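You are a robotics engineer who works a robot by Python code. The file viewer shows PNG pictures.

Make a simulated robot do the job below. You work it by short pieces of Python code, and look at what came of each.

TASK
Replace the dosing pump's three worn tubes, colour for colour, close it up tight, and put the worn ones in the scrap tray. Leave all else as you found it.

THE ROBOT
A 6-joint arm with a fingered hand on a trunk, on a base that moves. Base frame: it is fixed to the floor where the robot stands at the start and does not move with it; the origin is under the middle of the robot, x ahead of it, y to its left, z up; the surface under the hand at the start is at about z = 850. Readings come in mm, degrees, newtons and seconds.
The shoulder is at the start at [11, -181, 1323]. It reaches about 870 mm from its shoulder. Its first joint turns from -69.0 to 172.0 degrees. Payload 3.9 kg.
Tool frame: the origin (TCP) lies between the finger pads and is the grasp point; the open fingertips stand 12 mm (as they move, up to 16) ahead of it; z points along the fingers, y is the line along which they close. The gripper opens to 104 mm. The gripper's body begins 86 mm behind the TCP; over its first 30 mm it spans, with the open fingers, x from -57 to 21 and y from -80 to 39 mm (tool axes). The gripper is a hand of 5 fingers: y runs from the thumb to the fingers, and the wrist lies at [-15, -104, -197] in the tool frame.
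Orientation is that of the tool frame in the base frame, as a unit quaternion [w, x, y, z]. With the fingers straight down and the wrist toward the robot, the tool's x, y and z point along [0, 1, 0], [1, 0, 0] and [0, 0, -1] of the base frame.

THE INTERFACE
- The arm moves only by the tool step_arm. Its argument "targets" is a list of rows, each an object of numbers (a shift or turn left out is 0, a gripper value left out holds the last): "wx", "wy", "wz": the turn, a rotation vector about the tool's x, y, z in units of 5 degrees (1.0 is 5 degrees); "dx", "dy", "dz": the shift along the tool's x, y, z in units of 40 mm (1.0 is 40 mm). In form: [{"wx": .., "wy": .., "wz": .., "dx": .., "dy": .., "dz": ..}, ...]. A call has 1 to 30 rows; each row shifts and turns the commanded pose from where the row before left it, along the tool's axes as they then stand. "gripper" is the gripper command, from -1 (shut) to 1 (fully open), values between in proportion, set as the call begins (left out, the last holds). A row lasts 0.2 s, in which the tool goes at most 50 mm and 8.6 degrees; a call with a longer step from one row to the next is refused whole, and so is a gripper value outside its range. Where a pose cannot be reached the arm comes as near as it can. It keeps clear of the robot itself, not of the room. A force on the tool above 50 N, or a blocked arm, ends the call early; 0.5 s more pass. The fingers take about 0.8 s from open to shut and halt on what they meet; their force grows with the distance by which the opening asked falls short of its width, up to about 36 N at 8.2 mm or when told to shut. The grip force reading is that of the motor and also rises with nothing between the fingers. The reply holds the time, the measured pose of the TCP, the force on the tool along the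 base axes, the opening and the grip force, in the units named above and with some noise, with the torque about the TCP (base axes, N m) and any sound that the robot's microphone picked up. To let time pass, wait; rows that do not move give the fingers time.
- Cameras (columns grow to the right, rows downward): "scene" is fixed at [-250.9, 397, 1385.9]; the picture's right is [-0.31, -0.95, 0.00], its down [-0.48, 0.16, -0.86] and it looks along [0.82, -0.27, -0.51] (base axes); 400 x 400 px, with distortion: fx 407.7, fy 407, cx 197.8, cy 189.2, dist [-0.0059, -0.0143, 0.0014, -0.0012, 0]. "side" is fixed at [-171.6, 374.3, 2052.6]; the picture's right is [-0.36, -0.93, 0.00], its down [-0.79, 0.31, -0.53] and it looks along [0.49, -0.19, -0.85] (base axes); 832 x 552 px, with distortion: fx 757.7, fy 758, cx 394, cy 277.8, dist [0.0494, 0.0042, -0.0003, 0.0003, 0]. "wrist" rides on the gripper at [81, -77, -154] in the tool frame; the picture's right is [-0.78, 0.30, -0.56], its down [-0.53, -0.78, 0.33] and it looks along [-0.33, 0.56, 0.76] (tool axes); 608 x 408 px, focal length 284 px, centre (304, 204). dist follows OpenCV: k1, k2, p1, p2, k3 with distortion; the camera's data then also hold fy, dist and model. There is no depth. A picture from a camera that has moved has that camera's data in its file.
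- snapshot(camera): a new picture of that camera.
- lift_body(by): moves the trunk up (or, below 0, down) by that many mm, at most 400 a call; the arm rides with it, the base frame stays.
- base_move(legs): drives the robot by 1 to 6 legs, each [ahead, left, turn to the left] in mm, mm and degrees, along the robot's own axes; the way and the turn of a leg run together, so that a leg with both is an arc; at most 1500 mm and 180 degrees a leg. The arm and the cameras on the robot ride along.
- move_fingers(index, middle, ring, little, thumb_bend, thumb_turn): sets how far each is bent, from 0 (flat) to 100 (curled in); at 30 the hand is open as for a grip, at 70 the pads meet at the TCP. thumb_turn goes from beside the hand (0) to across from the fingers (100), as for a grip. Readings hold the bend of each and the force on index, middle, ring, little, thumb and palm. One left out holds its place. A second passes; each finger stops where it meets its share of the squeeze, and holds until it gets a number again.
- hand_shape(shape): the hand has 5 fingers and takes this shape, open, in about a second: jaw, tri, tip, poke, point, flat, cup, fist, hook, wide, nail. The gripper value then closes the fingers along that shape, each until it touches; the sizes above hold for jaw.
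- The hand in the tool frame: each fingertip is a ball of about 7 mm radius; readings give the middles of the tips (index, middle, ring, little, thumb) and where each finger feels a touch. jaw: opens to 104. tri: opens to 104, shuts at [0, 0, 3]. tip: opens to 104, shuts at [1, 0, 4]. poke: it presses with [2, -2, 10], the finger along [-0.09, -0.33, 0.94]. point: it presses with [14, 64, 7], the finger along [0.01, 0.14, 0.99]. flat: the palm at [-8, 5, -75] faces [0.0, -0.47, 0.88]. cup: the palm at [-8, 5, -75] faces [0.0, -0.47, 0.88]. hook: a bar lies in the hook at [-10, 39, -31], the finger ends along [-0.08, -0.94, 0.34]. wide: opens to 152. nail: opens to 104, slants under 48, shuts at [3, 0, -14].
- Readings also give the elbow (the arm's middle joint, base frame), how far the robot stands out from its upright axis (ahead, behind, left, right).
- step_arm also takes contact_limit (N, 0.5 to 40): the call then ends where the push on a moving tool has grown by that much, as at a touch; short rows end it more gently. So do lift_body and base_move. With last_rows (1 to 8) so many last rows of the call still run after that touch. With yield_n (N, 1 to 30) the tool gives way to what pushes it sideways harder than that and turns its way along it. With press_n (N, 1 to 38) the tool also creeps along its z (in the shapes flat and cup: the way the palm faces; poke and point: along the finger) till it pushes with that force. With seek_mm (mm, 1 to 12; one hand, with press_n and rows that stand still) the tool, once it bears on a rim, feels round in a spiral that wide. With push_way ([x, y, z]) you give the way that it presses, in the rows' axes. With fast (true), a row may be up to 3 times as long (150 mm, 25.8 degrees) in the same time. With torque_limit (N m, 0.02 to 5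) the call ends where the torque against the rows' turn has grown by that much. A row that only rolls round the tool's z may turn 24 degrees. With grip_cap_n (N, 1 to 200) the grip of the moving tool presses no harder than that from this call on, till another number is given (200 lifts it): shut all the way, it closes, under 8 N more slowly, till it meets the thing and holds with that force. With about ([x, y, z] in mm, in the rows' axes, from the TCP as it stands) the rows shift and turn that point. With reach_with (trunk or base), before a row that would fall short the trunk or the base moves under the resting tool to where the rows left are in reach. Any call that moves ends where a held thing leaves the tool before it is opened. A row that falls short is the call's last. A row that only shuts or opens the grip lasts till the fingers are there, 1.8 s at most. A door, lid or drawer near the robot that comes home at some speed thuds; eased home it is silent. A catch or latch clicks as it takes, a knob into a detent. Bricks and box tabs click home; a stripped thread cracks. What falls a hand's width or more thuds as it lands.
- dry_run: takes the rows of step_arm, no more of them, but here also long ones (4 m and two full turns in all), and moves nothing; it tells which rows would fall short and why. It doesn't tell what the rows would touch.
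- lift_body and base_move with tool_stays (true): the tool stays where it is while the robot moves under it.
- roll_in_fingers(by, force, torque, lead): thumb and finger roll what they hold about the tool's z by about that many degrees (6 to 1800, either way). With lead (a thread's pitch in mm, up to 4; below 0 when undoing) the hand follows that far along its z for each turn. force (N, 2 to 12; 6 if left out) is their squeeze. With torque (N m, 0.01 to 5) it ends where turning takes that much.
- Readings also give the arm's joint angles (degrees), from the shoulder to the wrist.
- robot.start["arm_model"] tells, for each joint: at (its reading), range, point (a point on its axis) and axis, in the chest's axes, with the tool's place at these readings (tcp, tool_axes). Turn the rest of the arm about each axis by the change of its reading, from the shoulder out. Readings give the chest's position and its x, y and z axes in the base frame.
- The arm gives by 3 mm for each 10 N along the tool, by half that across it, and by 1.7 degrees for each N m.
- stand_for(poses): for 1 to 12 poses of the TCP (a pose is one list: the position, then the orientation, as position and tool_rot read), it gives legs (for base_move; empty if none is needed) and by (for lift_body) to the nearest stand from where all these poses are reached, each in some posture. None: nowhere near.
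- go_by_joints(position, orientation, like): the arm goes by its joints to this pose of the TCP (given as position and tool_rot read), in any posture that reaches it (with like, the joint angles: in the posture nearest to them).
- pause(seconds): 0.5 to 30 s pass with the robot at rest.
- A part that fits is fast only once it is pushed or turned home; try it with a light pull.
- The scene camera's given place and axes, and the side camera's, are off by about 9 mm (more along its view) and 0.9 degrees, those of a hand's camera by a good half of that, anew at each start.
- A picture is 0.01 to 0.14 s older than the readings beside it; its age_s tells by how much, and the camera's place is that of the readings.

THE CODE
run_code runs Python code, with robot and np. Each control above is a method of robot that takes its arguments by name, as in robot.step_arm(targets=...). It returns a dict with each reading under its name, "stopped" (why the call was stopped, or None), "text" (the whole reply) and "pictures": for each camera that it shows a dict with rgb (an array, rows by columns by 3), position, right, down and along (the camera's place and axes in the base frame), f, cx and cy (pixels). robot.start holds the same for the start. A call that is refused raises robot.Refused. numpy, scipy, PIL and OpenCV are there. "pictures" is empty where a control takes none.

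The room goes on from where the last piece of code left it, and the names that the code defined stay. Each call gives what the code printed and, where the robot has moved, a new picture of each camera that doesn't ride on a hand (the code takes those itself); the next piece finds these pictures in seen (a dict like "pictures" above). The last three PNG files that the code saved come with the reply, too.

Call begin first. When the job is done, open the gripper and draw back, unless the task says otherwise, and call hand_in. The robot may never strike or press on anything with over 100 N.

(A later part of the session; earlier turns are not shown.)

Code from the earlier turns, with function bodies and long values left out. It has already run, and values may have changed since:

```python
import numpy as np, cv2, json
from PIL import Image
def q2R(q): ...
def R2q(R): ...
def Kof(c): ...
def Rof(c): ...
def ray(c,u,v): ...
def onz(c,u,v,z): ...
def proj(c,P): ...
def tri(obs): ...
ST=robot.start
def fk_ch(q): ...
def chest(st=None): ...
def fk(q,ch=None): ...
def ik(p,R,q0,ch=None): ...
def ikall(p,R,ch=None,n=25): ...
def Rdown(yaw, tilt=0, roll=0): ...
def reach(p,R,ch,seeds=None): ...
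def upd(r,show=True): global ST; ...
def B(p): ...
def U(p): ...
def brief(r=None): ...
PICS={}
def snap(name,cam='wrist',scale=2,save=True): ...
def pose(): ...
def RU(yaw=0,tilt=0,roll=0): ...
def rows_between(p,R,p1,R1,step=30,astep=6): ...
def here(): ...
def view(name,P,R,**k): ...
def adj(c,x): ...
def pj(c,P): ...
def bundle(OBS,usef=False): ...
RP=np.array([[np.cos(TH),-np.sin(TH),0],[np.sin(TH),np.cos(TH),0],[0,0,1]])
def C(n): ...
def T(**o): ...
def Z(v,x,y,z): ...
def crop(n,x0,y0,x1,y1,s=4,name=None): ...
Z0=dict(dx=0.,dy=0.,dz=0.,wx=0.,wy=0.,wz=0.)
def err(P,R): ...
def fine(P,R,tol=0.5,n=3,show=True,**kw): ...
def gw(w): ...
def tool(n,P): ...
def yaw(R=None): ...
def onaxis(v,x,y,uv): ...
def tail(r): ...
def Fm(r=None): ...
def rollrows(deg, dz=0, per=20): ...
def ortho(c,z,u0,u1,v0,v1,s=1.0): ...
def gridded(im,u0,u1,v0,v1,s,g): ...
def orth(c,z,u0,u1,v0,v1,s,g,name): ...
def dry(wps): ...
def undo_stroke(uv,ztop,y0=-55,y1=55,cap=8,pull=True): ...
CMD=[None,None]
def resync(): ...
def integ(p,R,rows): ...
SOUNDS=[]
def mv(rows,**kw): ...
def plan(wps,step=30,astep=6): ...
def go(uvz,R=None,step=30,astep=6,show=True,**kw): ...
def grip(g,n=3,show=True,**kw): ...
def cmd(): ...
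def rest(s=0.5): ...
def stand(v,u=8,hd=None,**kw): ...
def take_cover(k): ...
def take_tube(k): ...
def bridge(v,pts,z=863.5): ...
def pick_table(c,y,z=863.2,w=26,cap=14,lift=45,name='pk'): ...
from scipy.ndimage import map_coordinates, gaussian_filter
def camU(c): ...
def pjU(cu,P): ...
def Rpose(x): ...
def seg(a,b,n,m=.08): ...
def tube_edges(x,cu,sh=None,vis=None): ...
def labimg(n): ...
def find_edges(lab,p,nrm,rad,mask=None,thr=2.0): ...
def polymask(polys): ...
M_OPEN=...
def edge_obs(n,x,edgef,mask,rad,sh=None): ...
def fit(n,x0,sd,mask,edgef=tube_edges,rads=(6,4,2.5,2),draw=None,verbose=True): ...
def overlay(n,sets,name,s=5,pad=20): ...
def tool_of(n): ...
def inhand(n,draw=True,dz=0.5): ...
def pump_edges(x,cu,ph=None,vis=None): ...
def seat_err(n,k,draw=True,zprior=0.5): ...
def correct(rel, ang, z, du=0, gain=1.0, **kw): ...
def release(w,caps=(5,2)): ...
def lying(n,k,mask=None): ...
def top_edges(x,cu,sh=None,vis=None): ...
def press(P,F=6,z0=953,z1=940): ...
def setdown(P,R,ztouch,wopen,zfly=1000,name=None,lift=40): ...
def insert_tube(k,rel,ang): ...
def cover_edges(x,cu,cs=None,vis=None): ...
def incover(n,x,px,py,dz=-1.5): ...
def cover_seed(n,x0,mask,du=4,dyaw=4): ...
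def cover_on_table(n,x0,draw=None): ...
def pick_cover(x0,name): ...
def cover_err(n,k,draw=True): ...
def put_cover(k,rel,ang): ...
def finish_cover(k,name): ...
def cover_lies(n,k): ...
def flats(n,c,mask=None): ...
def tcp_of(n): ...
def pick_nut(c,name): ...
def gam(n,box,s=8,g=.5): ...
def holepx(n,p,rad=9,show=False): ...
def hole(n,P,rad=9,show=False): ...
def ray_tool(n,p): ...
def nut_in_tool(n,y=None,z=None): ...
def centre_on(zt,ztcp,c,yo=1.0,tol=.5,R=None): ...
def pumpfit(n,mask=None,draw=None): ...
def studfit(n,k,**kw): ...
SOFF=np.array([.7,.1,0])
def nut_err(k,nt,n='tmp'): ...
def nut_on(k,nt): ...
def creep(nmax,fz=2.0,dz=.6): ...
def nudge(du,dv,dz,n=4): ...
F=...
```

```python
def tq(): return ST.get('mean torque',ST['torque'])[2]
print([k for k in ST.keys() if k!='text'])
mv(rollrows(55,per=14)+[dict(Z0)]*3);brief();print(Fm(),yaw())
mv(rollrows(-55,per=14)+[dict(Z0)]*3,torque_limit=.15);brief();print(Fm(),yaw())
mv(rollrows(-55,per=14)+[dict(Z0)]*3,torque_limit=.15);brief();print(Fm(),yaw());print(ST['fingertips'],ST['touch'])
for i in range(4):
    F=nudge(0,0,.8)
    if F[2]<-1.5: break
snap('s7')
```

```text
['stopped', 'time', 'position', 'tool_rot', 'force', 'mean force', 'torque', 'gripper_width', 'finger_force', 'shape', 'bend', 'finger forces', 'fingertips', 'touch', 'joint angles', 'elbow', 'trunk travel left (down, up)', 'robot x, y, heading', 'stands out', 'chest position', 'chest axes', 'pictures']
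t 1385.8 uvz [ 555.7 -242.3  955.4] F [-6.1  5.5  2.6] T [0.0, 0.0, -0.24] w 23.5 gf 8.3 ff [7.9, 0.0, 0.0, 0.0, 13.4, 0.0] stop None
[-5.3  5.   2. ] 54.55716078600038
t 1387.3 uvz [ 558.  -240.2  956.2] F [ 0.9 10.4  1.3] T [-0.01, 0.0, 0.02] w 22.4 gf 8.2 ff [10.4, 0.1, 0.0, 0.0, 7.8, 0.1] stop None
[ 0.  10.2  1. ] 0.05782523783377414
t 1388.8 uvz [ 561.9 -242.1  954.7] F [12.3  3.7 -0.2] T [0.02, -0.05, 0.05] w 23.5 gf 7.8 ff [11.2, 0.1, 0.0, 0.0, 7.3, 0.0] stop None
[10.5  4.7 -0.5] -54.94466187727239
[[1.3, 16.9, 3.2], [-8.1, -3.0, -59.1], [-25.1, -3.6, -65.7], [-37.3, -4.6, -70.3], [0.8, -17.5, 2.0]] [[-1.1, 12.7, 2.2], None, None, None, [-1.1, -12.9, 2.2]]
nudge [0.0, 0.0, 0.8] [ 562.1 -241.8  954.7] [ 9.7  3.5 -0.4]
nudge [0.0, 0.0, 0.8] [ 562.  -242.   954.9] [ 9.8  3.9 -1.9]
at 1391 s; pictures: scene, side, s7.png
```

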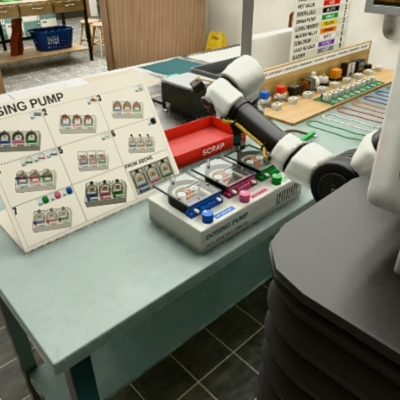

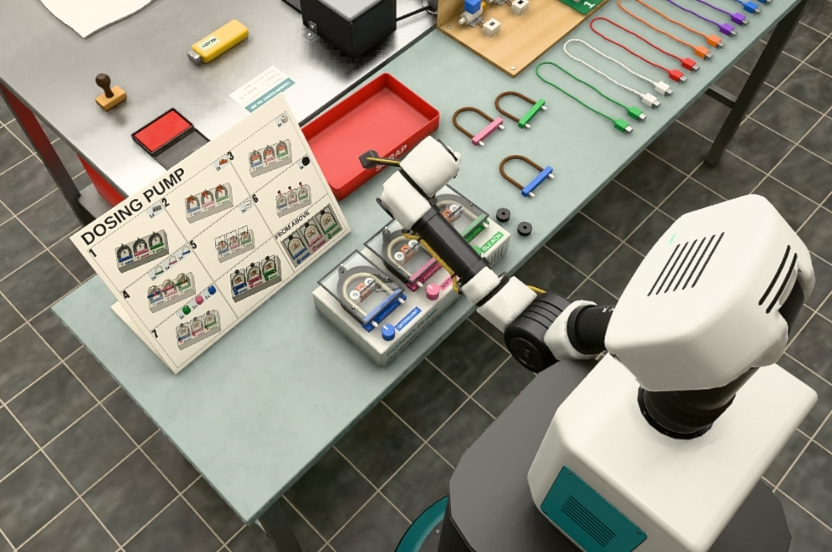

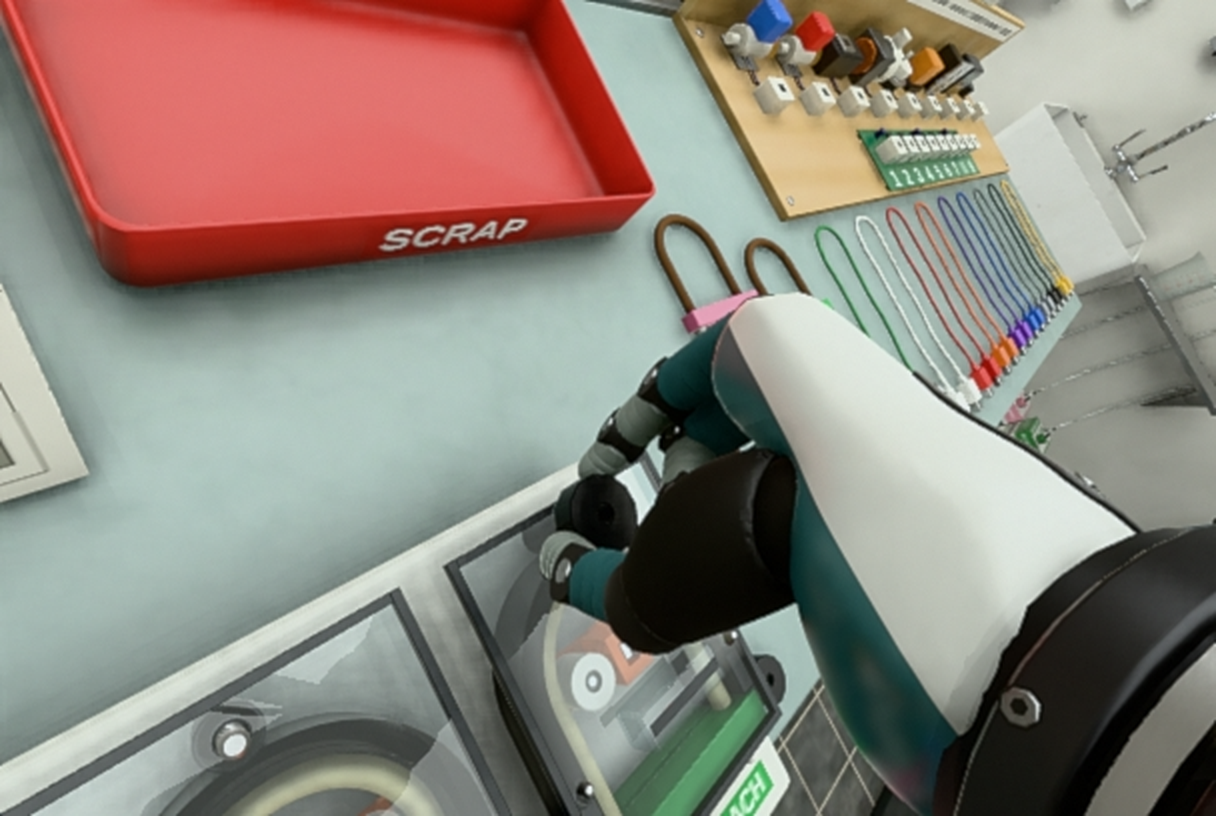

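```python
release(38);rest();brief();resync()
go((557.2,-245.2,975),RU(-55),step=4,contact_limit=3,show=False)
mv(rollrows(55));go((557.2,-245.2,975),RU(0));rest();snap('s8')
s=studfit('s8','g',mask=M_OPEN)+SOFF;print(s)
for z in(958,959,960,961): print(hole('s8',(s[0],s[1],z),show=True)[0])
Image.fromarray(np.hstack([gam(n,(240,215,330,305),6,.6) for n in['s7','s8']])).save('x.png')
```

```text
eased [4.0, 0.0, 0.1, 0.0, 3.5, 0.0] [ 8.3  3.5 -0.8]
t 1395.8 uvz [ 561.9 -242.8  955.7] F [-0.2 -0.5 -0.1] T [0.03, 0.03, 0.0] w 39.5 gf 0.0 ff [0.0, 0.0, 0.1, 0.0, 0.0, 0.1] stop None
  (pose off by [-4.1 -2.4  0.3] )
t 1399.4 uvz [ 557.  -245.3  977.1] F [0.  0.1 0.6] T [0.02, -0.02, 0.04] w 39.5 gf 0.1 ff [0.1, 0.1, 0.0, 0.0, 0.0, 0.0] stop None
[ 559.3 -244.8  954.7]
hole px2 [566.2 516.2] bg 4.3 lo 1.2 r 4.09
[ 560.7 -246.2  958. ]
hole px2 [566.2 516.2] bg 4.3 lo 1.2 r 4.09
[ 560.3 -245.8  959. ]
hole px2 [566.2 516.2] bg 4.3 lo 1.2 r 4.09
[ 559.8 -245.3  960. ]
hole px2 [566.2 516.2] bg 4.3 lo 1.2 r 4.09
[ 559.3 -244.8  961. ]
at 1400 s; pictures: scene, side, s8.png, x.png
```

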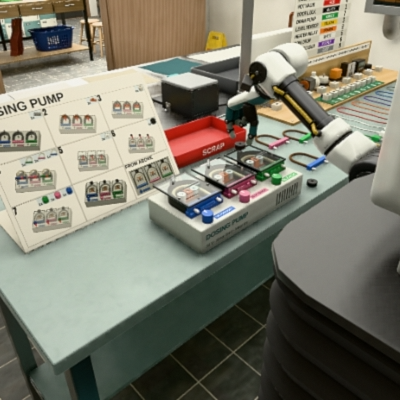

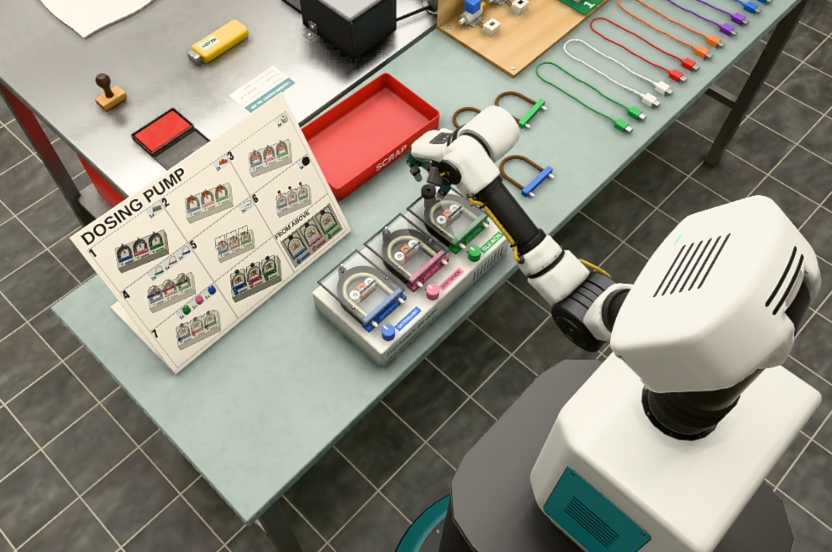

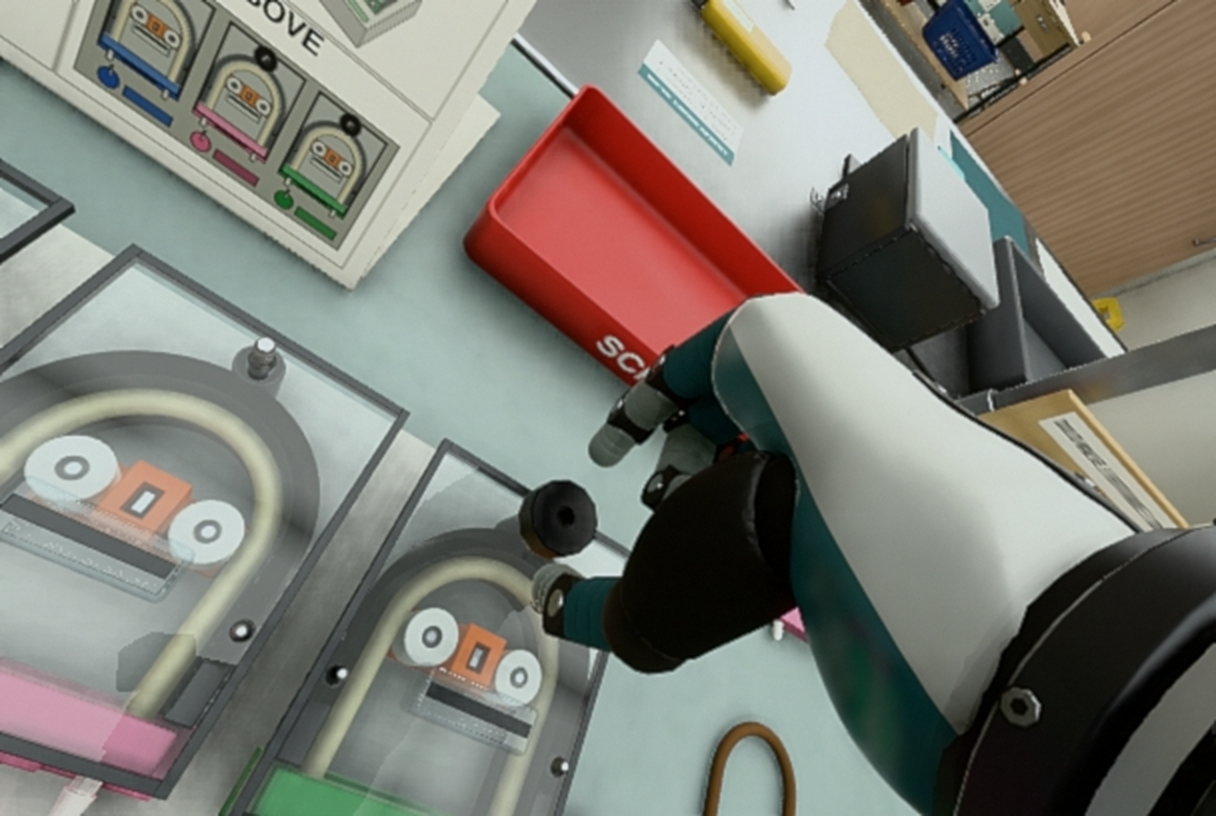

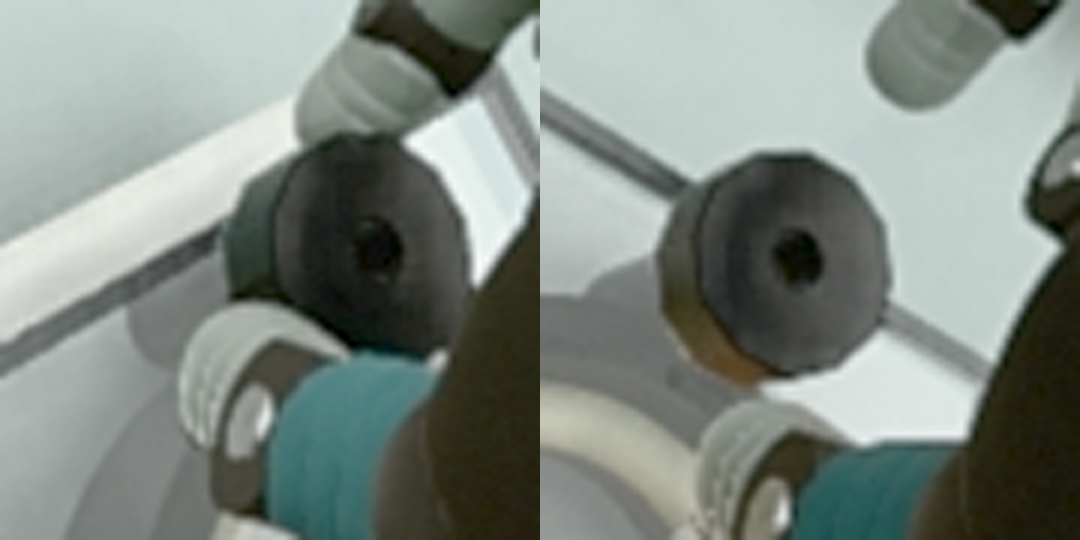

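```python
TURN={'g':110.,'p':0.,'b':0.}
def do_stroke(k,uv,z,y0=55,y1=-55,cap=8,tl=.1,per=14,w=37):
    d=y0-yaw()
    if abs(d)>3: mv(rollrows(d))
    go((uv[0],uv[1],z),RU(y0),show=False)
    p0=here()
    grip(-1,grip_cap_n=cap,n=2,show=False);Fg=Fm()
    tips=ST['fingertips'];ff=ST['finger forces']
    if tips[0][1]-tips[4][1]<30 or min(ff[0],ff[4])<1.5: print('bad grip',tips,ff);return 'bad'
    ya=yaw()
    r=mv(rollrows(y1-y0,per=per)+[dict(Z0)]*2,torque_limit=tl);st=r['stopped']
    TURN[k]+=ya-yaw();tch=ST.get('touch')
    print('p0',p0,'Fg',Fg,ff[0],ff[4],'| p1',here(),'F',Fm(),'Tz',ST['torque'][2],'yaw',round(yaw()),'turn',round(TURN[k]),tch and (tch[0],tch[4]),st and st[:60])
    if st: return 'stop'
    if np.hypot(*Fm()[:2])>6: release(w);return 'side'
    grip(gw(w),n=1,show=False);return 'on'
UV={'g':(558.0,-244.9)}
mv(rollrows(55));go((*UV['g'],958.5),RU(55),step=3,contact_limit=3);rest();snap('tmp',save=False);print(nut_in_tool('tmp',z=-1.5),tcp_of('tmp')[0])
for i in range(4):
    o=do_stroke('g',UV['g'],958.5-TURN['g']/400)
    if o!='on': break
print(o)
```

```text
t 1403.3 uvz [ 558.3 -246.1  957.3] F [ 0.4  0.1 -0.5] T [0.03, 0.01, -0.01] w 39.5 gf 0.0 ff [0.0, 0.0, 0.1, 0.1, 0.0, 0.1] stop None
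[ 1.4  0.6 -1.5] [ 559.6 -245.6  958.3]
p0 [ 558.2 -245.7  957.7] Fg [0.8 0.1 0.1] 6.9 6.3 | p1 [ 556.5 -245.7  957.7] F [ 0.6 -2.6  0.1] Tz 0.07 yaw -55 turn 220 ([0.7, 13.1, 4.1], [0.3, -12.9, 3.4]) None
p0 [ 557.4 -244.4  959.4] Fg [0.  0.1 0.2] 6.8 6.4 | p1 [ 557.1 -244.8  959.1] F [ 2.2 -1.2  0.9] Tz 0.05 yaw -55 turn 330 ([0.9, 14.2, 4.5], [-0.1, -13.0, 1.7]) None
p0 [ 557.9 -244.8  957.7] Fg [0.  0.6 0.2] 8.4 7.1 | p1 [ 558.6 -246.7  956.8] F [ 1. -1. -2.] Tz 0.02 yaw -55 turn 440 ([-1.1, 13.3, 4.9], [2.1, -14.3, 3.0]) None
p0 [ 557.8 -246.8  956.7] Fg [ 0.4 -0.3  0.1] 7.4 6.7 | p1 [ 557.8 -245.8  957.4] F [-0.6 -2.2  0. ] Tz 0.04 yaw -55 turn 550 ([1.1, 12.9, 3.7], [0.0, -13.7, 3.4]) None
on
at 1436 s; pictures: scene, side
```

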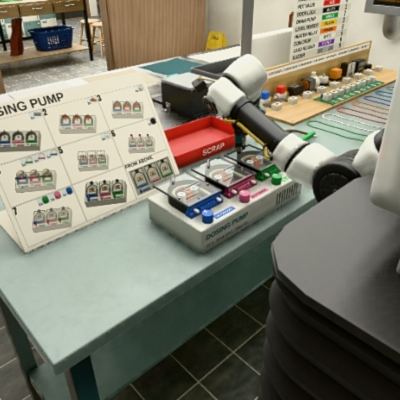

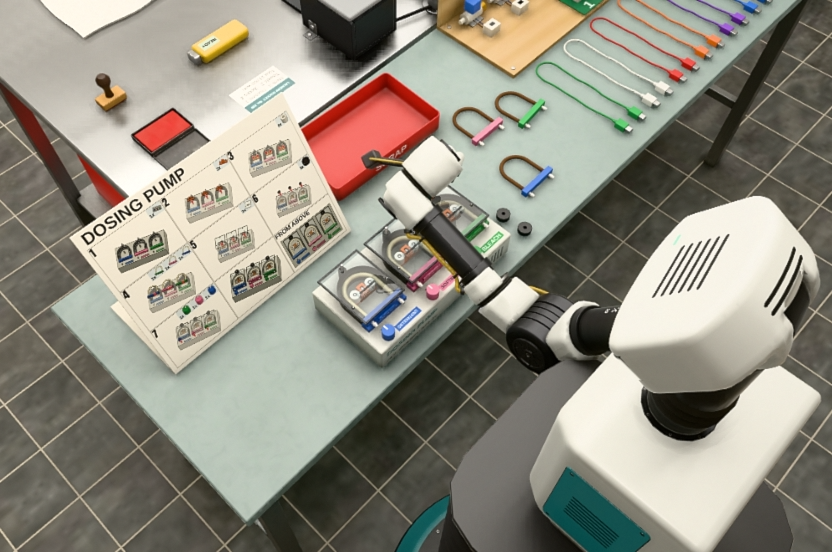

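```python
def pulltest(w=37):
    grip(-1,grip_cap_n=8,n=2,show=False);z0=here()[2];tot=0
    for i in range(4):
        mv([dict(dz=-1/40)]+[dict(Z0)]*3);F=Fm();tot+=1
        if F[2]<-2.2: break
    print('pull',F,'rose',round(here()[2]-z0,1),'asked',tot)
    mv([dict(dz=tot/40)]+[dict(Z0)]);grip(gw(w),n=1,show=False);return F[2]<-2.2
if pulltest():
    for i in range(7):
        o=do_stroke('g',UV['g'],958.5-TURN['g']/400)
        if o!='on': break
    print(o)
```

```text
pull [ 0.7 -3.7 -3.4] rose 1.0 asked 4
p0 [ 559.  -244.2  955.5] Fg [-0.1 -0.1  0.2] 6.3 6.4 | p1 [ 558.  -246.6  957.4] F [ 1.2 -1.4 -0.2] Tz 0.03 yaw -55 turn 661 ([-0.9, 13.3, 3.8], [1.2, -14.0, 3.3]) None
p0 [ 558.5 -244.2  955.4] Fg [0.6 0.7 0.1] 8.5 6.4 | p1 [ 557.8 -245.8  956.2] F [ 0.7 -2.3  0. ] Tz 0.05 yaw -55 turn 771 ([0.7, 13.1, 3.7], [0.1, -14.3, 3.5]) None
p0 [ 557.5 -244.1  956.5] Fg [ 0.2 -0.3  0.1] 6.7 7.2 | p1 [ 558.6 -246.3  956.9] F [-1.  -1.1 -1.8] Tz 0.07 yaw -55 turn 881 ([0.8, 13.0, 4.0], [-1.7, -14.2, 1.9]) None
p0 [ 558.5 -246.   956.6] Fg [-0.   0.3 -0.1] 7.0 6.5 | p1 [ 557.8 -245.8  955.1] F [-0.7  0.1  0.2] Tz 0.0 yaw -55 turn 991 ([-0.1, 13.0, 4.4], [2.1, -13.8, 3.2]) None
p0 [ 559.  -244.9  956.2] Fg [ 0.4  0.1 -0.1] 6.9 6.0 | p1 [ 558.4 -245.7  956.2] F [ 0.4 -2.9 -0. ] Tz 0.03 yaw -55 turn 1101 ([-0.2, 13.1, 4.0], [-0.6, -12.9, 2.2]) None
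p0 [ 557.5 -244.6  955.3] Fg [-0.1 -0.2  0.3] 7.7 7.7 | p1 [ 557.4 -245.6  955.8] F [ 1.6 -1.1  0.1] Tz 0.04 yaw -55 turn 1212 ([-1.0, 14.0, 3.7], [-0.1, -14.3, 3.1]) None
p0 [ 559.4 -245.2  954.6] Fg [ 0.3 -0.1 -0.2] 6.6 6.8 | p1 [ 556.8 -245.8  955.3] F [ 0.5 -2.4  0.2] Tz 0.04 yaw -55 turn 1322 ([0.3, 13.8, 4.0], [-0.3, -12.3, 3.1]) None
on
at 1499 s; pictures: scene, side
```

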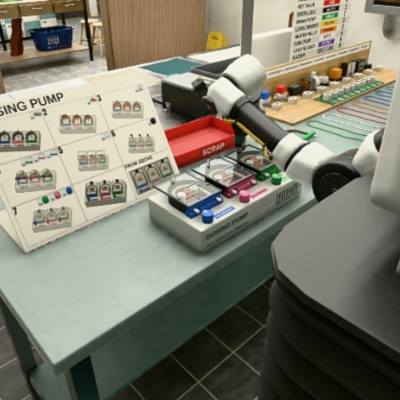

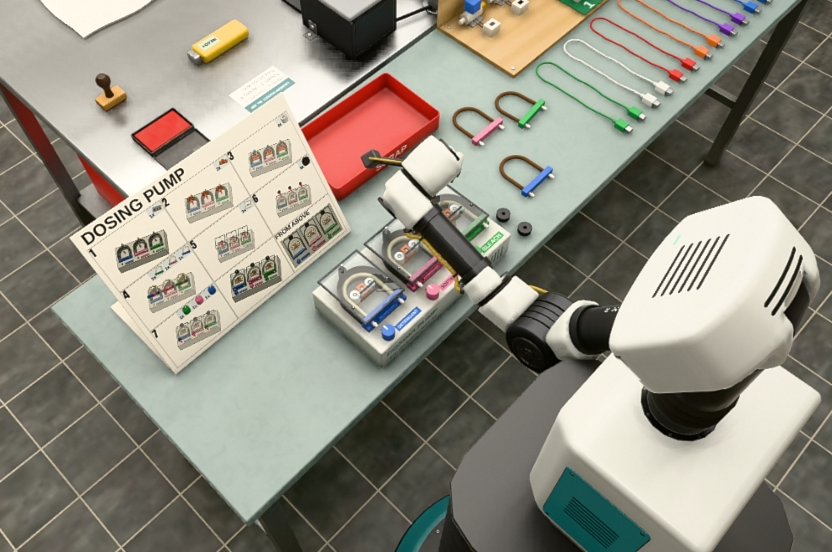

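```python
def tmean(n=4):
    T=[ST['torque'][2]]
    for i in range(n-1): mv([dict(Z0)]);T.append(ST['torque'][2])
    return np.mean(T)
def fine_stroke(k,uv,z,y0=55,y1=-55,cap=8,tstop=.12,stp=10,w=37,hold=False):
    d=y0-yaw()
    if abs(d)>3: mv(rollrows(d))
    go((uv[0],uv[1],z),RU(y0),show=False)
    grip(-1,grip_cap_n=cap,n=2,show=False);print('grip',here(),Fm(),ST['finger forces'],round(tmean(),3))
    out='on';log=[]
    while yaw()-stp>y1-3:
        ya=yaw();mv(rollrows(-stp,per=5)+[dict(Z0)]*2,torque_limit=.15);st=ST['stopped'];F=Fm();TURN[k]+=ya-yaw();t=tmean();tch=ST.get('touch')
        print(round(TURN[k]),'Tz',round(t,3),'F',F,ST['finger forces'][0],ST['finger forces'][4],tch and (tch[0],tch[4]),st and st[:50])
        if t>tstop or st or np.hypot(*F[:2])>6: out='stop';break
    if not(hold and out=='stop'): release(w)
    return out
for i in range(3):
    o=fine_stroke('g',UV['g'],955,hold=True)
    if o!='on': break
snap('s9')
```

```text
grip [ 557.8 -244.7  955.4] [0.3 0.5 0.1] [7.6, 0.0, 0.0, 0.0, 6.7, 0.0] -0.018
1332 Tz 0.025 F [1.3 0.  0.6] 7.0 5.4 ([1.1, 12.6, 3.7], [-1.8, -14.3, 2.1]) None
1342 Tz -0.003 F [1.7 0.4 0.7] 3.8 2.0 ([0.8, 13.2, 4.5], [-0.5, -13.2, 3.3]) None
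1352 Tz -0.003 F [1.2 2.4 0.1] 7.6 5.5 ([1.0, 13.3, 3.7], [-1.5, -12.3, 3.1]) None
1362 Tz 0.018 F [ 1.2  1.3 -0.4] 6.9 6.2 ([1.3, 13.1, 4.4], [-0.5, -13.8, 3.5]) None
1372 Tz 0.025 F [ 1.7 -0.3 -0.3] 7.8 5.8 ([1.3, 13.1, 4.4], [0.1, -13.8, 2.5]) None
1382 Tz 0.03 F [ 1.4 -0.8  0.1] 7.8 5.5 ([1.1, 12.9, 4.0], [0.7, -13.0, 2.5]) None
1392 Tz 0.018 F [ 1.3 -1.6  0. ] 7.6 5.9 ([1.8, 13.0, 4.2], [0.6, -12.6, 3.5]) None
1403 Tz 0.028 F [ 0.7 -0.9 -0. ] 7.0 5.4 ([1.0, 12.1, 3.6], [-0.1, -13.1, 3.5]) None
1413 Tz 0.03 F [3.  0.  0.1] 7.8 5.5 ([0.9, 14.1, 4.6], [0.5, -13.1, 3.4]) None
1423 Tz 0.025 F [ 3.8  0.2 -0.1] 7.7 5.6 ([0.9, 13.4, 3.9], [-0.3, -12.8, 3.7]) None
1433 Tz 0.018 F [ 2.5 -0.7 -0.2] 7.8 5.5 ([0.7, 13.0, 2.7], [-0.4, -13.2, 3.1]) None
eased [2.8, 0.1, 0.0, 0.0, 0.7, 0.0] [ 2.6 -0.7 -0. ]
grip [ 559.1 -244.   955.6] [-0.1  0.3 -0.1] [8.1, 0.0, 0.0, 0.0, 7.7, 0.0] 0.028
1443 Tz 0.038 F [ 0.7  1.2 -0.2] 8.5 7.3 ([-1.3, 14.4, 4.1], [-1.1, -14.0, 3.1]) None
1453 Tz 0.008 F [ 2.   1.4 -0.3] 8.7 6.9 ([-0.8, 14.1, 3.8], [-0.5, -14.5, 2.9]) None
1463 Tz 0.038 F [ 1.3  2.5 -0. ] 9.9 7.1 ([-1.0, 13.6, 4.7], [1.3, -14.1, 2.6]) None
1473 Tz 0.055 F [ 2.2  2.4 -0.2] 9.9 7.2 ([-0.9, 13.6, 3.3], [-0.2, -14.1, 3.4]) None
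1483 Tz 0.053 F [ 1.9  2.  -0.4] 10.0 7.4 ([-0.9, 14.1, 4.2], [-0.5, -15.1, 3.2]) None
1493 Tz 0.065 F [2.  2.6 0.1] 9.7 7.5 ([-1.4, 13.6, 4.5], [0.0, -14.1, 2.7]) None
1503 Tz 0.078 F [ 3.5  2.  -0.3] 10.6 6.5 ([-1.0, 13.8, 4.3], [0.0, -13.9, 3.6]) None
1513 Tz 0.09 F [ 4.   1.5 -0. ] 11.1 6.3 ([-1.0, 14.9, 4.9], [-1.0, -13.8, 3.2]) None
1523 Tz 0.11 F [ 4.9  1.6 -0.2] 11.2 6.1 ([-0.7, 14.7, 4.2], [-1.1, -13.9, 3.9]) None
1532 Tz 0.062 F [ 2.1 -0.2  0.2] 8.4 6.2 ([2.0, 13.5, 4.7], [-0.8, -13.0, 3.0]) None
1543 Tz 0.103 F [ 1.9 -1.   0.3] 8.7 6.1 ([0.8, 13.0, 4.1], [0.4, -13.8, 2.9]) None
eased [3.1, 0.0, 0.1, 0.0, 1.7, 0.1] [ 2.5 -0.6  0.1]
grip [ 557.6 -244.2  955.1] [ 0.   0.4 -0.1] [8.1, 0.0, 0.0, 0.1, 7.3, 0.0] 0.02
1553 Tz 0.028 F [0.5 1.4 0. ] 4.2 2.1 ([0.2, 14.0, 5.5], [-1.8, -13.2, 2.8]) None
1563 Tz 0.038 F [0.7 1.6 0.2] 7.4 6.2 ([0.6, 12.9, 3.7], [-1.3, -12.9, 3.4]) None
1573 Tz 0.122 F [-0.3  1.6  0.3] 8.3 7.2 ([1.7, 12.1, 3.7], [-1.3, -14.0, 2.7]) None
at 1571 s; pictures: scene, side, s9.png
```

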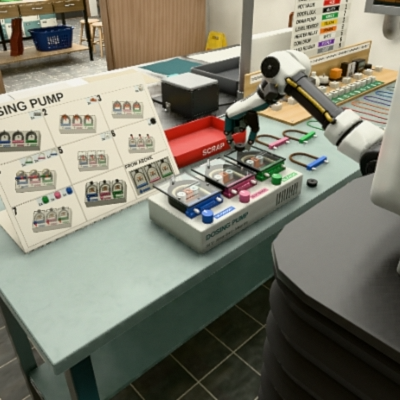

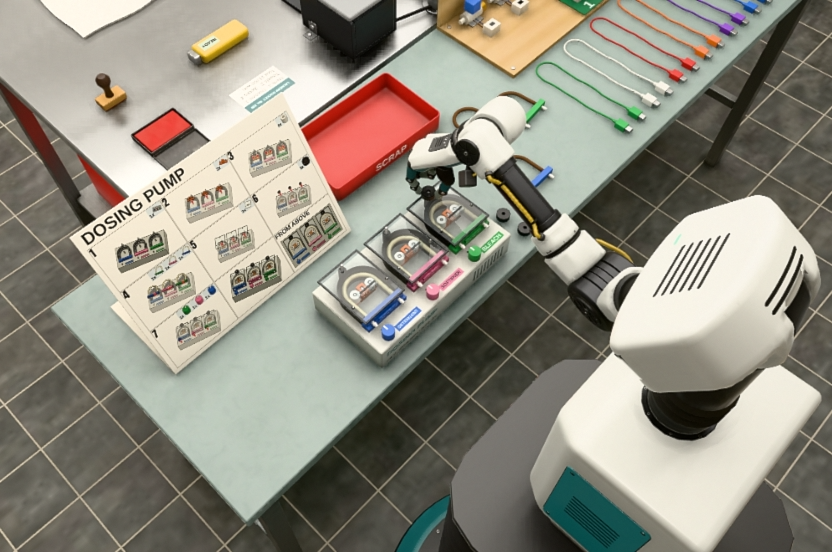

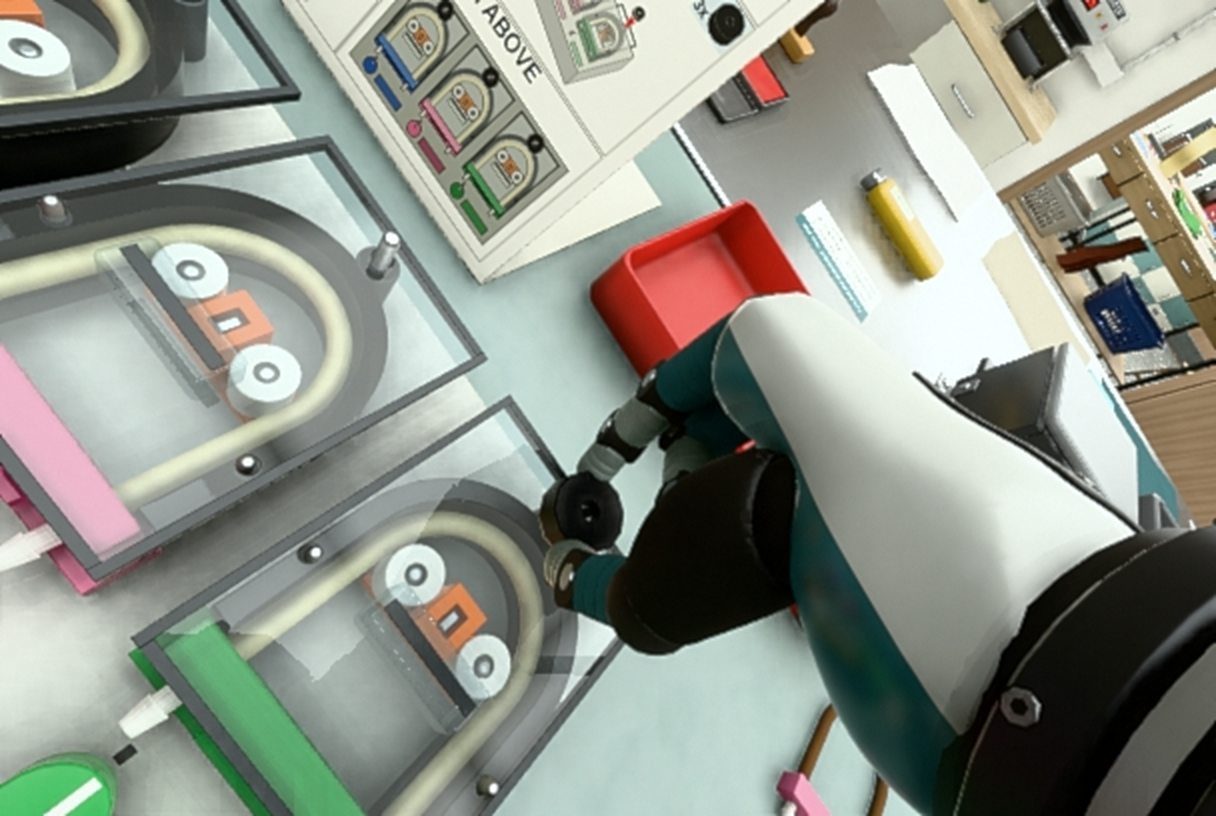

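```python
def nut_angle(n,zt=956.3,plot=None):
    # orientation (mod 30 deg, in the pump frame) of the nut's twelve corners
    cu=camU(C(n));t,Rt=tcp_of(n);p=holepx(n,pjU(cu,np.array([t[0],t[1],zt]))[0],9);c=Z(n,p[0]*2,p[1]*2,zt)
    g=np.sqrt(PICS[n]['rgb'].astype(float).mean(2));yw=np.degrees(np.arctan2(Rt[1,1],Rt[0,1]))
    a=np.radians(np.arange(-140,-25,1.5)+yw);rs=np.arange(11,16.5,.04);out=[];st=[]
    for th in a:
        P=np.c_[c[0]+rs*np.cos(th),c[1]+rs*np.sin(th),0*rs+c[2]];q=pjU(cu,P)-.5
        v=map_coordinates(g,[q[:,1],q[:,0]],order=3);d=np.gradient(v);out.append(rs[np.argmax(d)]);st.append(d.max()/.04)
    out=np.array(out);ok=np.array(st)>3;best=[]
    for ph in np.arange(0,30,.5):
        m=1/np.cos(np.radians((np.degrees(a)-ph)%30-15))*13.45
        A=np.c_[np.ones(len(a)),np.cos(a),np.sin(a)][ok];e=(out-m)[ok];co=np.linalg.lstsq(A,e,rcond=None)[0];best.append((np.sqrt(np.mean((e-A@co)**2)),ph))
    b=min(best);return b[1],round(b[0],3),round(max(best)[0],3),int(ok.sum())
print(nut_angle('s9'),nut_angle('s8',960))
for i in range(4):
    ya=yaw();mv(rollrows(-4,per=4)+[dict(Z0)]*2,torque_limit=.1);st=ST['stopped'];F=Fm();TURN['g']+=ya-yaw();t=tmean(6);tch=ST.get('touch');snap('sa%d'%i,save=False)
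    print(round(TURN['g']),'Tz',round(t,3),'F',F,ST['finger forces'][0],ST['finger forces'][4],tch and (tch[0],tch[4]),st and st[:50],nut_angle('sa%d'%i))
    if t>.17 or np.hypot(*F[:2])>6: break
Image.fromarray(np.hstack([gam(n,(265,225,325,290),6,.6) for n in['s9']+['sa%d'%j for j in range(i+1)]])).save('x.png')
```

```text
(np.float64(19.5), np.float64(0.124), np.float64(0.31), 76) (np.float64(16.5), np.float64(0.15), np.float64(0.327), 72)
1577 Tz 0.135 F [2.3 1.  0. ] 8.2 7.3 ([1.1, 13.3, 4.2], [0.1, -12.8, 2.7]) None (np.float64(16.0), np.float64(0.113), np.float64(0.32), 74)
1581 Tz 0.142 F [0.6 1.1 0.2] 8.6 6.9 ([0.9, 12.8, 4.1], [1.3, -12.4, 3.0]) None (np.float64(13.0), np.float64(0.106), np.float64(0.254), 77)
1585 Tz 0.133 F [ 1.5  1.3 -0.2] 8.3 7.5 ([0.6, 13.2, 3.3], [1.2, -12.9, 2.8]) None (np.float64(9.0), np.float64(0.095), np.float64(0.272), 77)
1589 Tz 0.167 F [ 2.1  1.8 -0.1] 9.9 6.3 ([1.1, 11.9, 5.0], [1.5, -13.1, 3.4]) None (np.float64(2.0), np.float64(0.099), np.float64(0.27), 77)
at 1580 s; pictures: scene, side, x.png
```

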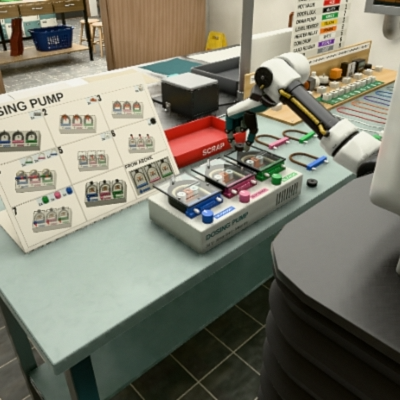

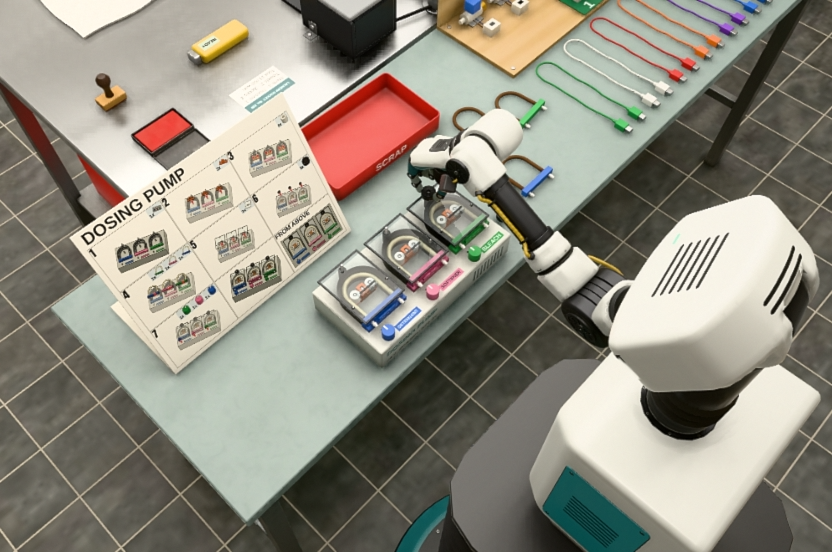

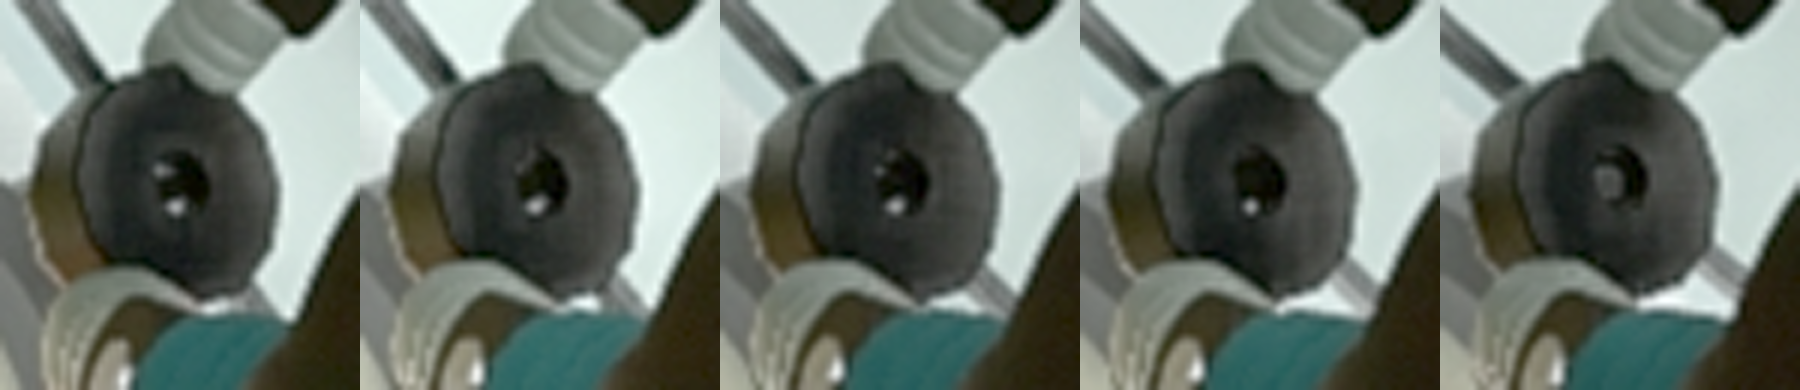

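```python
ya=yaw();mv(rollrows(-5,per=5)+[dict(Z0)]*2,torque_limit=.1);TURN['g']+=ya-yaw();t=tmean(10);snap('sa5',save=False);print(TURN['g'],t,Fm(),nut_angle('sa5'))
mv(rollrows(5,per=5)+[dict(Z0)]*2);print(tmean(6))
release(38);rest();snap('sa6',save=False);print(nut_angle('sa6'))
p=cmd();go((p[0],p[1],977),None,step=4,contact_limit=3,show=False)
go((557.2,-245.2,977),RU(0));rest();snap('s8b');print(nut_angle('s8b'))
s=studfit('s8b','g',mask=M_OPEN)+SOFF;print(s)
for z in(956,957,958): print(hole('s8b',(s[0],s[1],z))[0])
Image.fromarray(np.hstack([gam(n,(240,215,330,305),6,.6) for n in['s8','s8b']])).save('x.png');print(SOUNDS[-5:])
```

```text
1593.9352190166762 0.16299999999999998 [2.1 0.4 0.2] (np.float64(28.5), np.float64(0.125), np.float64(0.28), 74)
0.08999999999999998
eased [2.9, 0.0, 0.0, 0.0, 1.9, 0.1] [ 0.6  1.6 -0. ]
(np.float64(27.5), np.float64(0.191), np.float64(0.247), 76)
t 1591.4 uvz [ 557.2 -245.3  976.5] F [ 0.1  0.7 -0.2] T [-0.01, -0.03, 0.0] w 38.2 gf 0.1 ff [0.0, 0.0, 0.0, 0.1, 0.2, 0.0] stop None
(np.float64(3.0), np.float64(0.124), np.float64(0.262), 71)
[ 560.6 -244.5  953.5]
[ 561.1 -245.2  956. ]
[ 560.7 -244.8  957. ]
[ 560.3 -244.3  958. ]
[]
at 1592 s; pictures: scene, side, s8b.png, x.png
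```

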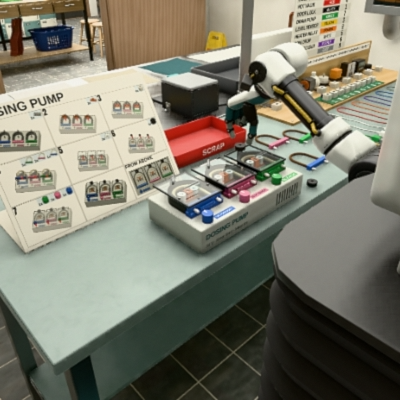

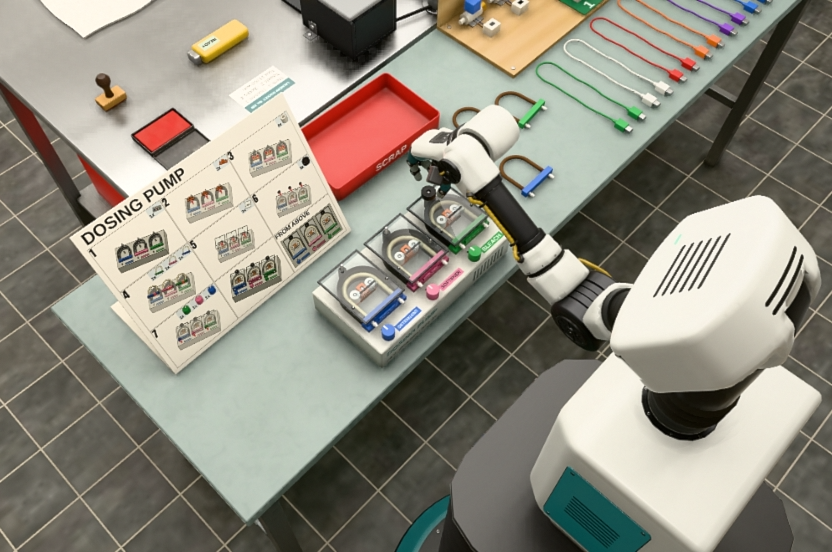

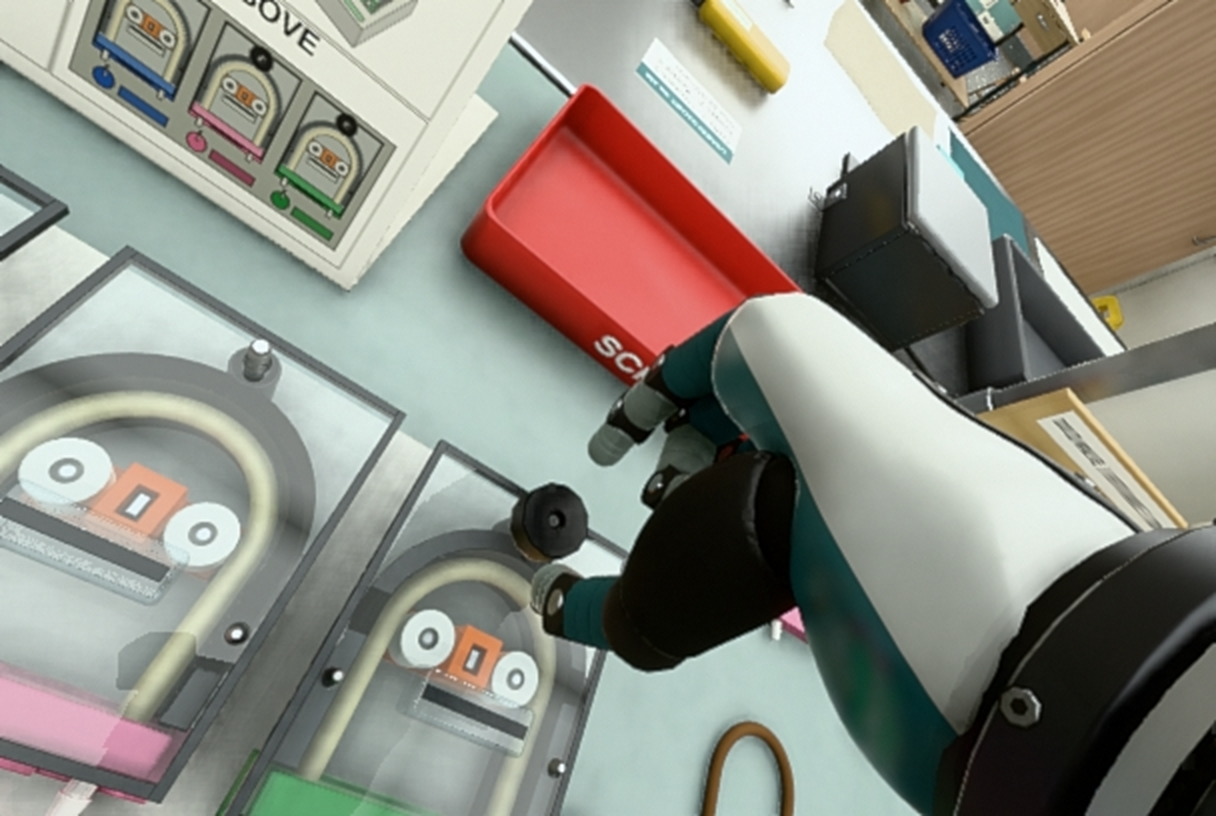

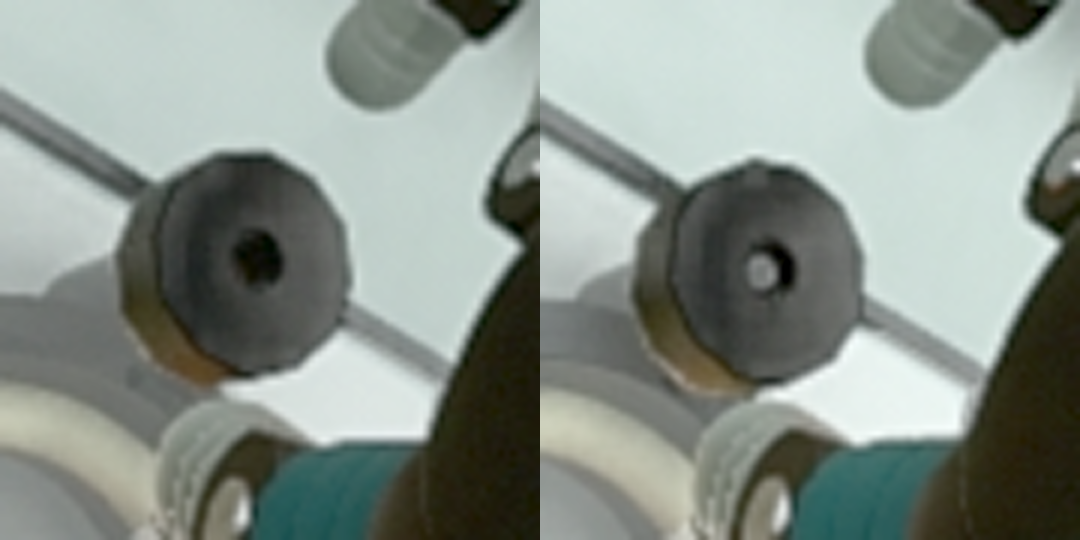

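```python
def pick_nut(c,name):
    go((c[0],c[1],max(cmd()[2],900)),RU(0),show=False)
    grip(gw(40),n=1,show=False,grip_cap_n=8)
    go((c[0],c[1],900),RU(0),step=15,contact_limit=3,show=False)
    if not centre_on(865,882,c,yo=1.0): return False
    p=cmd();go((p[0],p[1],864),RU(0),step=2,contact_limit=2.5,show=False)
    if ST['stopped']: brief();return False
    if not centre_on(865,864,c,yo=1.2,R=RU(0)): return False
    snap(name+'0',save=False)
    grip(-1,grip_cap_n=8,n=3);rest();snap(name+'1',save=False)
    if min(ST['finger forces'][0],ST['finger forces'][4])<2: return False
    p=cmd();go((p[0],p[1],900),None,step=6,contact_limit=6,show=False);rest();snap(name+'2',save=False);brief()
    for s in'012': n=name+s;print(n,(holepx(n,(296,256),8)*2).round(1),nut_in_tool(n,y=1).round(1),nut_in_tool(n,z=-1.5).round(1),tcp_of(n)[0].round(1))
    Image.fromarray(np.hstack([gam(name+s,(260,215,330,295),6) for s in'012'])).save('x.png')
    return not ST['stopped']
ims=[]
for n in['t1','t2','t3','t4','s8b']:
    p=pjU(camU(C(n)),np.array([558.3,-244.7,956]))[0].astype(int);print(n,U(PICS[n]['tcp']),p)
    if 35<p[0]<570 and 35<p[1]<370: ims.append(gam(n,(p[0]-30,p[1]-30,p[0]+30,p[1]+30),5,.6))
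Image.fromarray(np.hstack(ims)).save('y.png')
go((557,-245,1000),RU(0),show=False)
go((463,-360.6,1000),RU(0),show=False)
print(pick_nut((462.9,-360.6),'np'))
```

```text
t1 [ 559.7 -244.5  967.2] [283 261]
t2 [ 559.8 -243.8  955.9] [293 259]
t3 [ 557.4 -244.   955.7] [294 255]
t4 [ 558.2 -244.5  958.5] [292 257]
s8b [ 557.8 -245.1  976.6] [277 262]
hole [ 464.4 -360.6  865. ] tcp [ 463.6 -360.1  900.4] d [ -0.2  -0.5 -35.4]
hole [ 463.8 -360.4  865. ] tcp [ 463.  -360.7  882.5] d [ -0.2   0.3 -17.5]
hole [ 463.  -359.9  865. ] tcp [ 463.1 -360.2  864. ] d [-1.3  0.3  1. ]
hole [ 463.1 -360.3  865. ] tcp [ 462.5 -361.   863.5] d [-0.6  0.7  1.5]
hole [ 464.3 -358.7  865. ] tcp [ 462.  -358.9  863.4] d [1.1 0.1 1.6]
hole [ 464.1 -360.4  865. ] tcp [ 463.5 -359.5  864.2] d [-0.5 -1.   0.8]
t 1613.2 uvz [ 460.6 -360.   863.6] F [-0.1 -0.6 -0.1] T [-0.0, -0.01, 0.0] w 19.6 gf 7.7 ff [7.2, 0.1, 0.1, 0.1, 7.3, 0.0] stop None
  tips [[0.7, 16.5, 3.6], [-7.8, -4.4, -56.2], [-24.2, -7.2, -63.0], [-35.4, -7.7, -68.0], [0.5, -20.5, 2.5]] [[1.1, 10.8, 3.5], None, None, None, [-1.1, -15.0, 2.8]]
t 1616.2 uvz [ 461.4 -360.9  898.8] F [-0.1 -0.7 -0.2] T [-0.01, 0.0, 0.03] w 19.7 gf 7.7 ff [7.6, 0.1, 0.0, 0.0, 7.6, 0.1] stop None
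np0 [592.5 506.6] [ 1.6  1.  -4. ] [ 0.4  2.3 -1.5] [ 461.3 -360.6  863.4]
np1 [590.3 512.7] [-1.1  1.   0.6] [-0.1 -0.  -1.5] [ 461.5 -360.   863.3]
np2 [590.  512.1] [-1.   1.   1.1] [ 0.3 -0.3 -1.5] [ 462.4 -361.   900.5]
True
at 1616 s; pictures: scene, side, y.png, x.png
```

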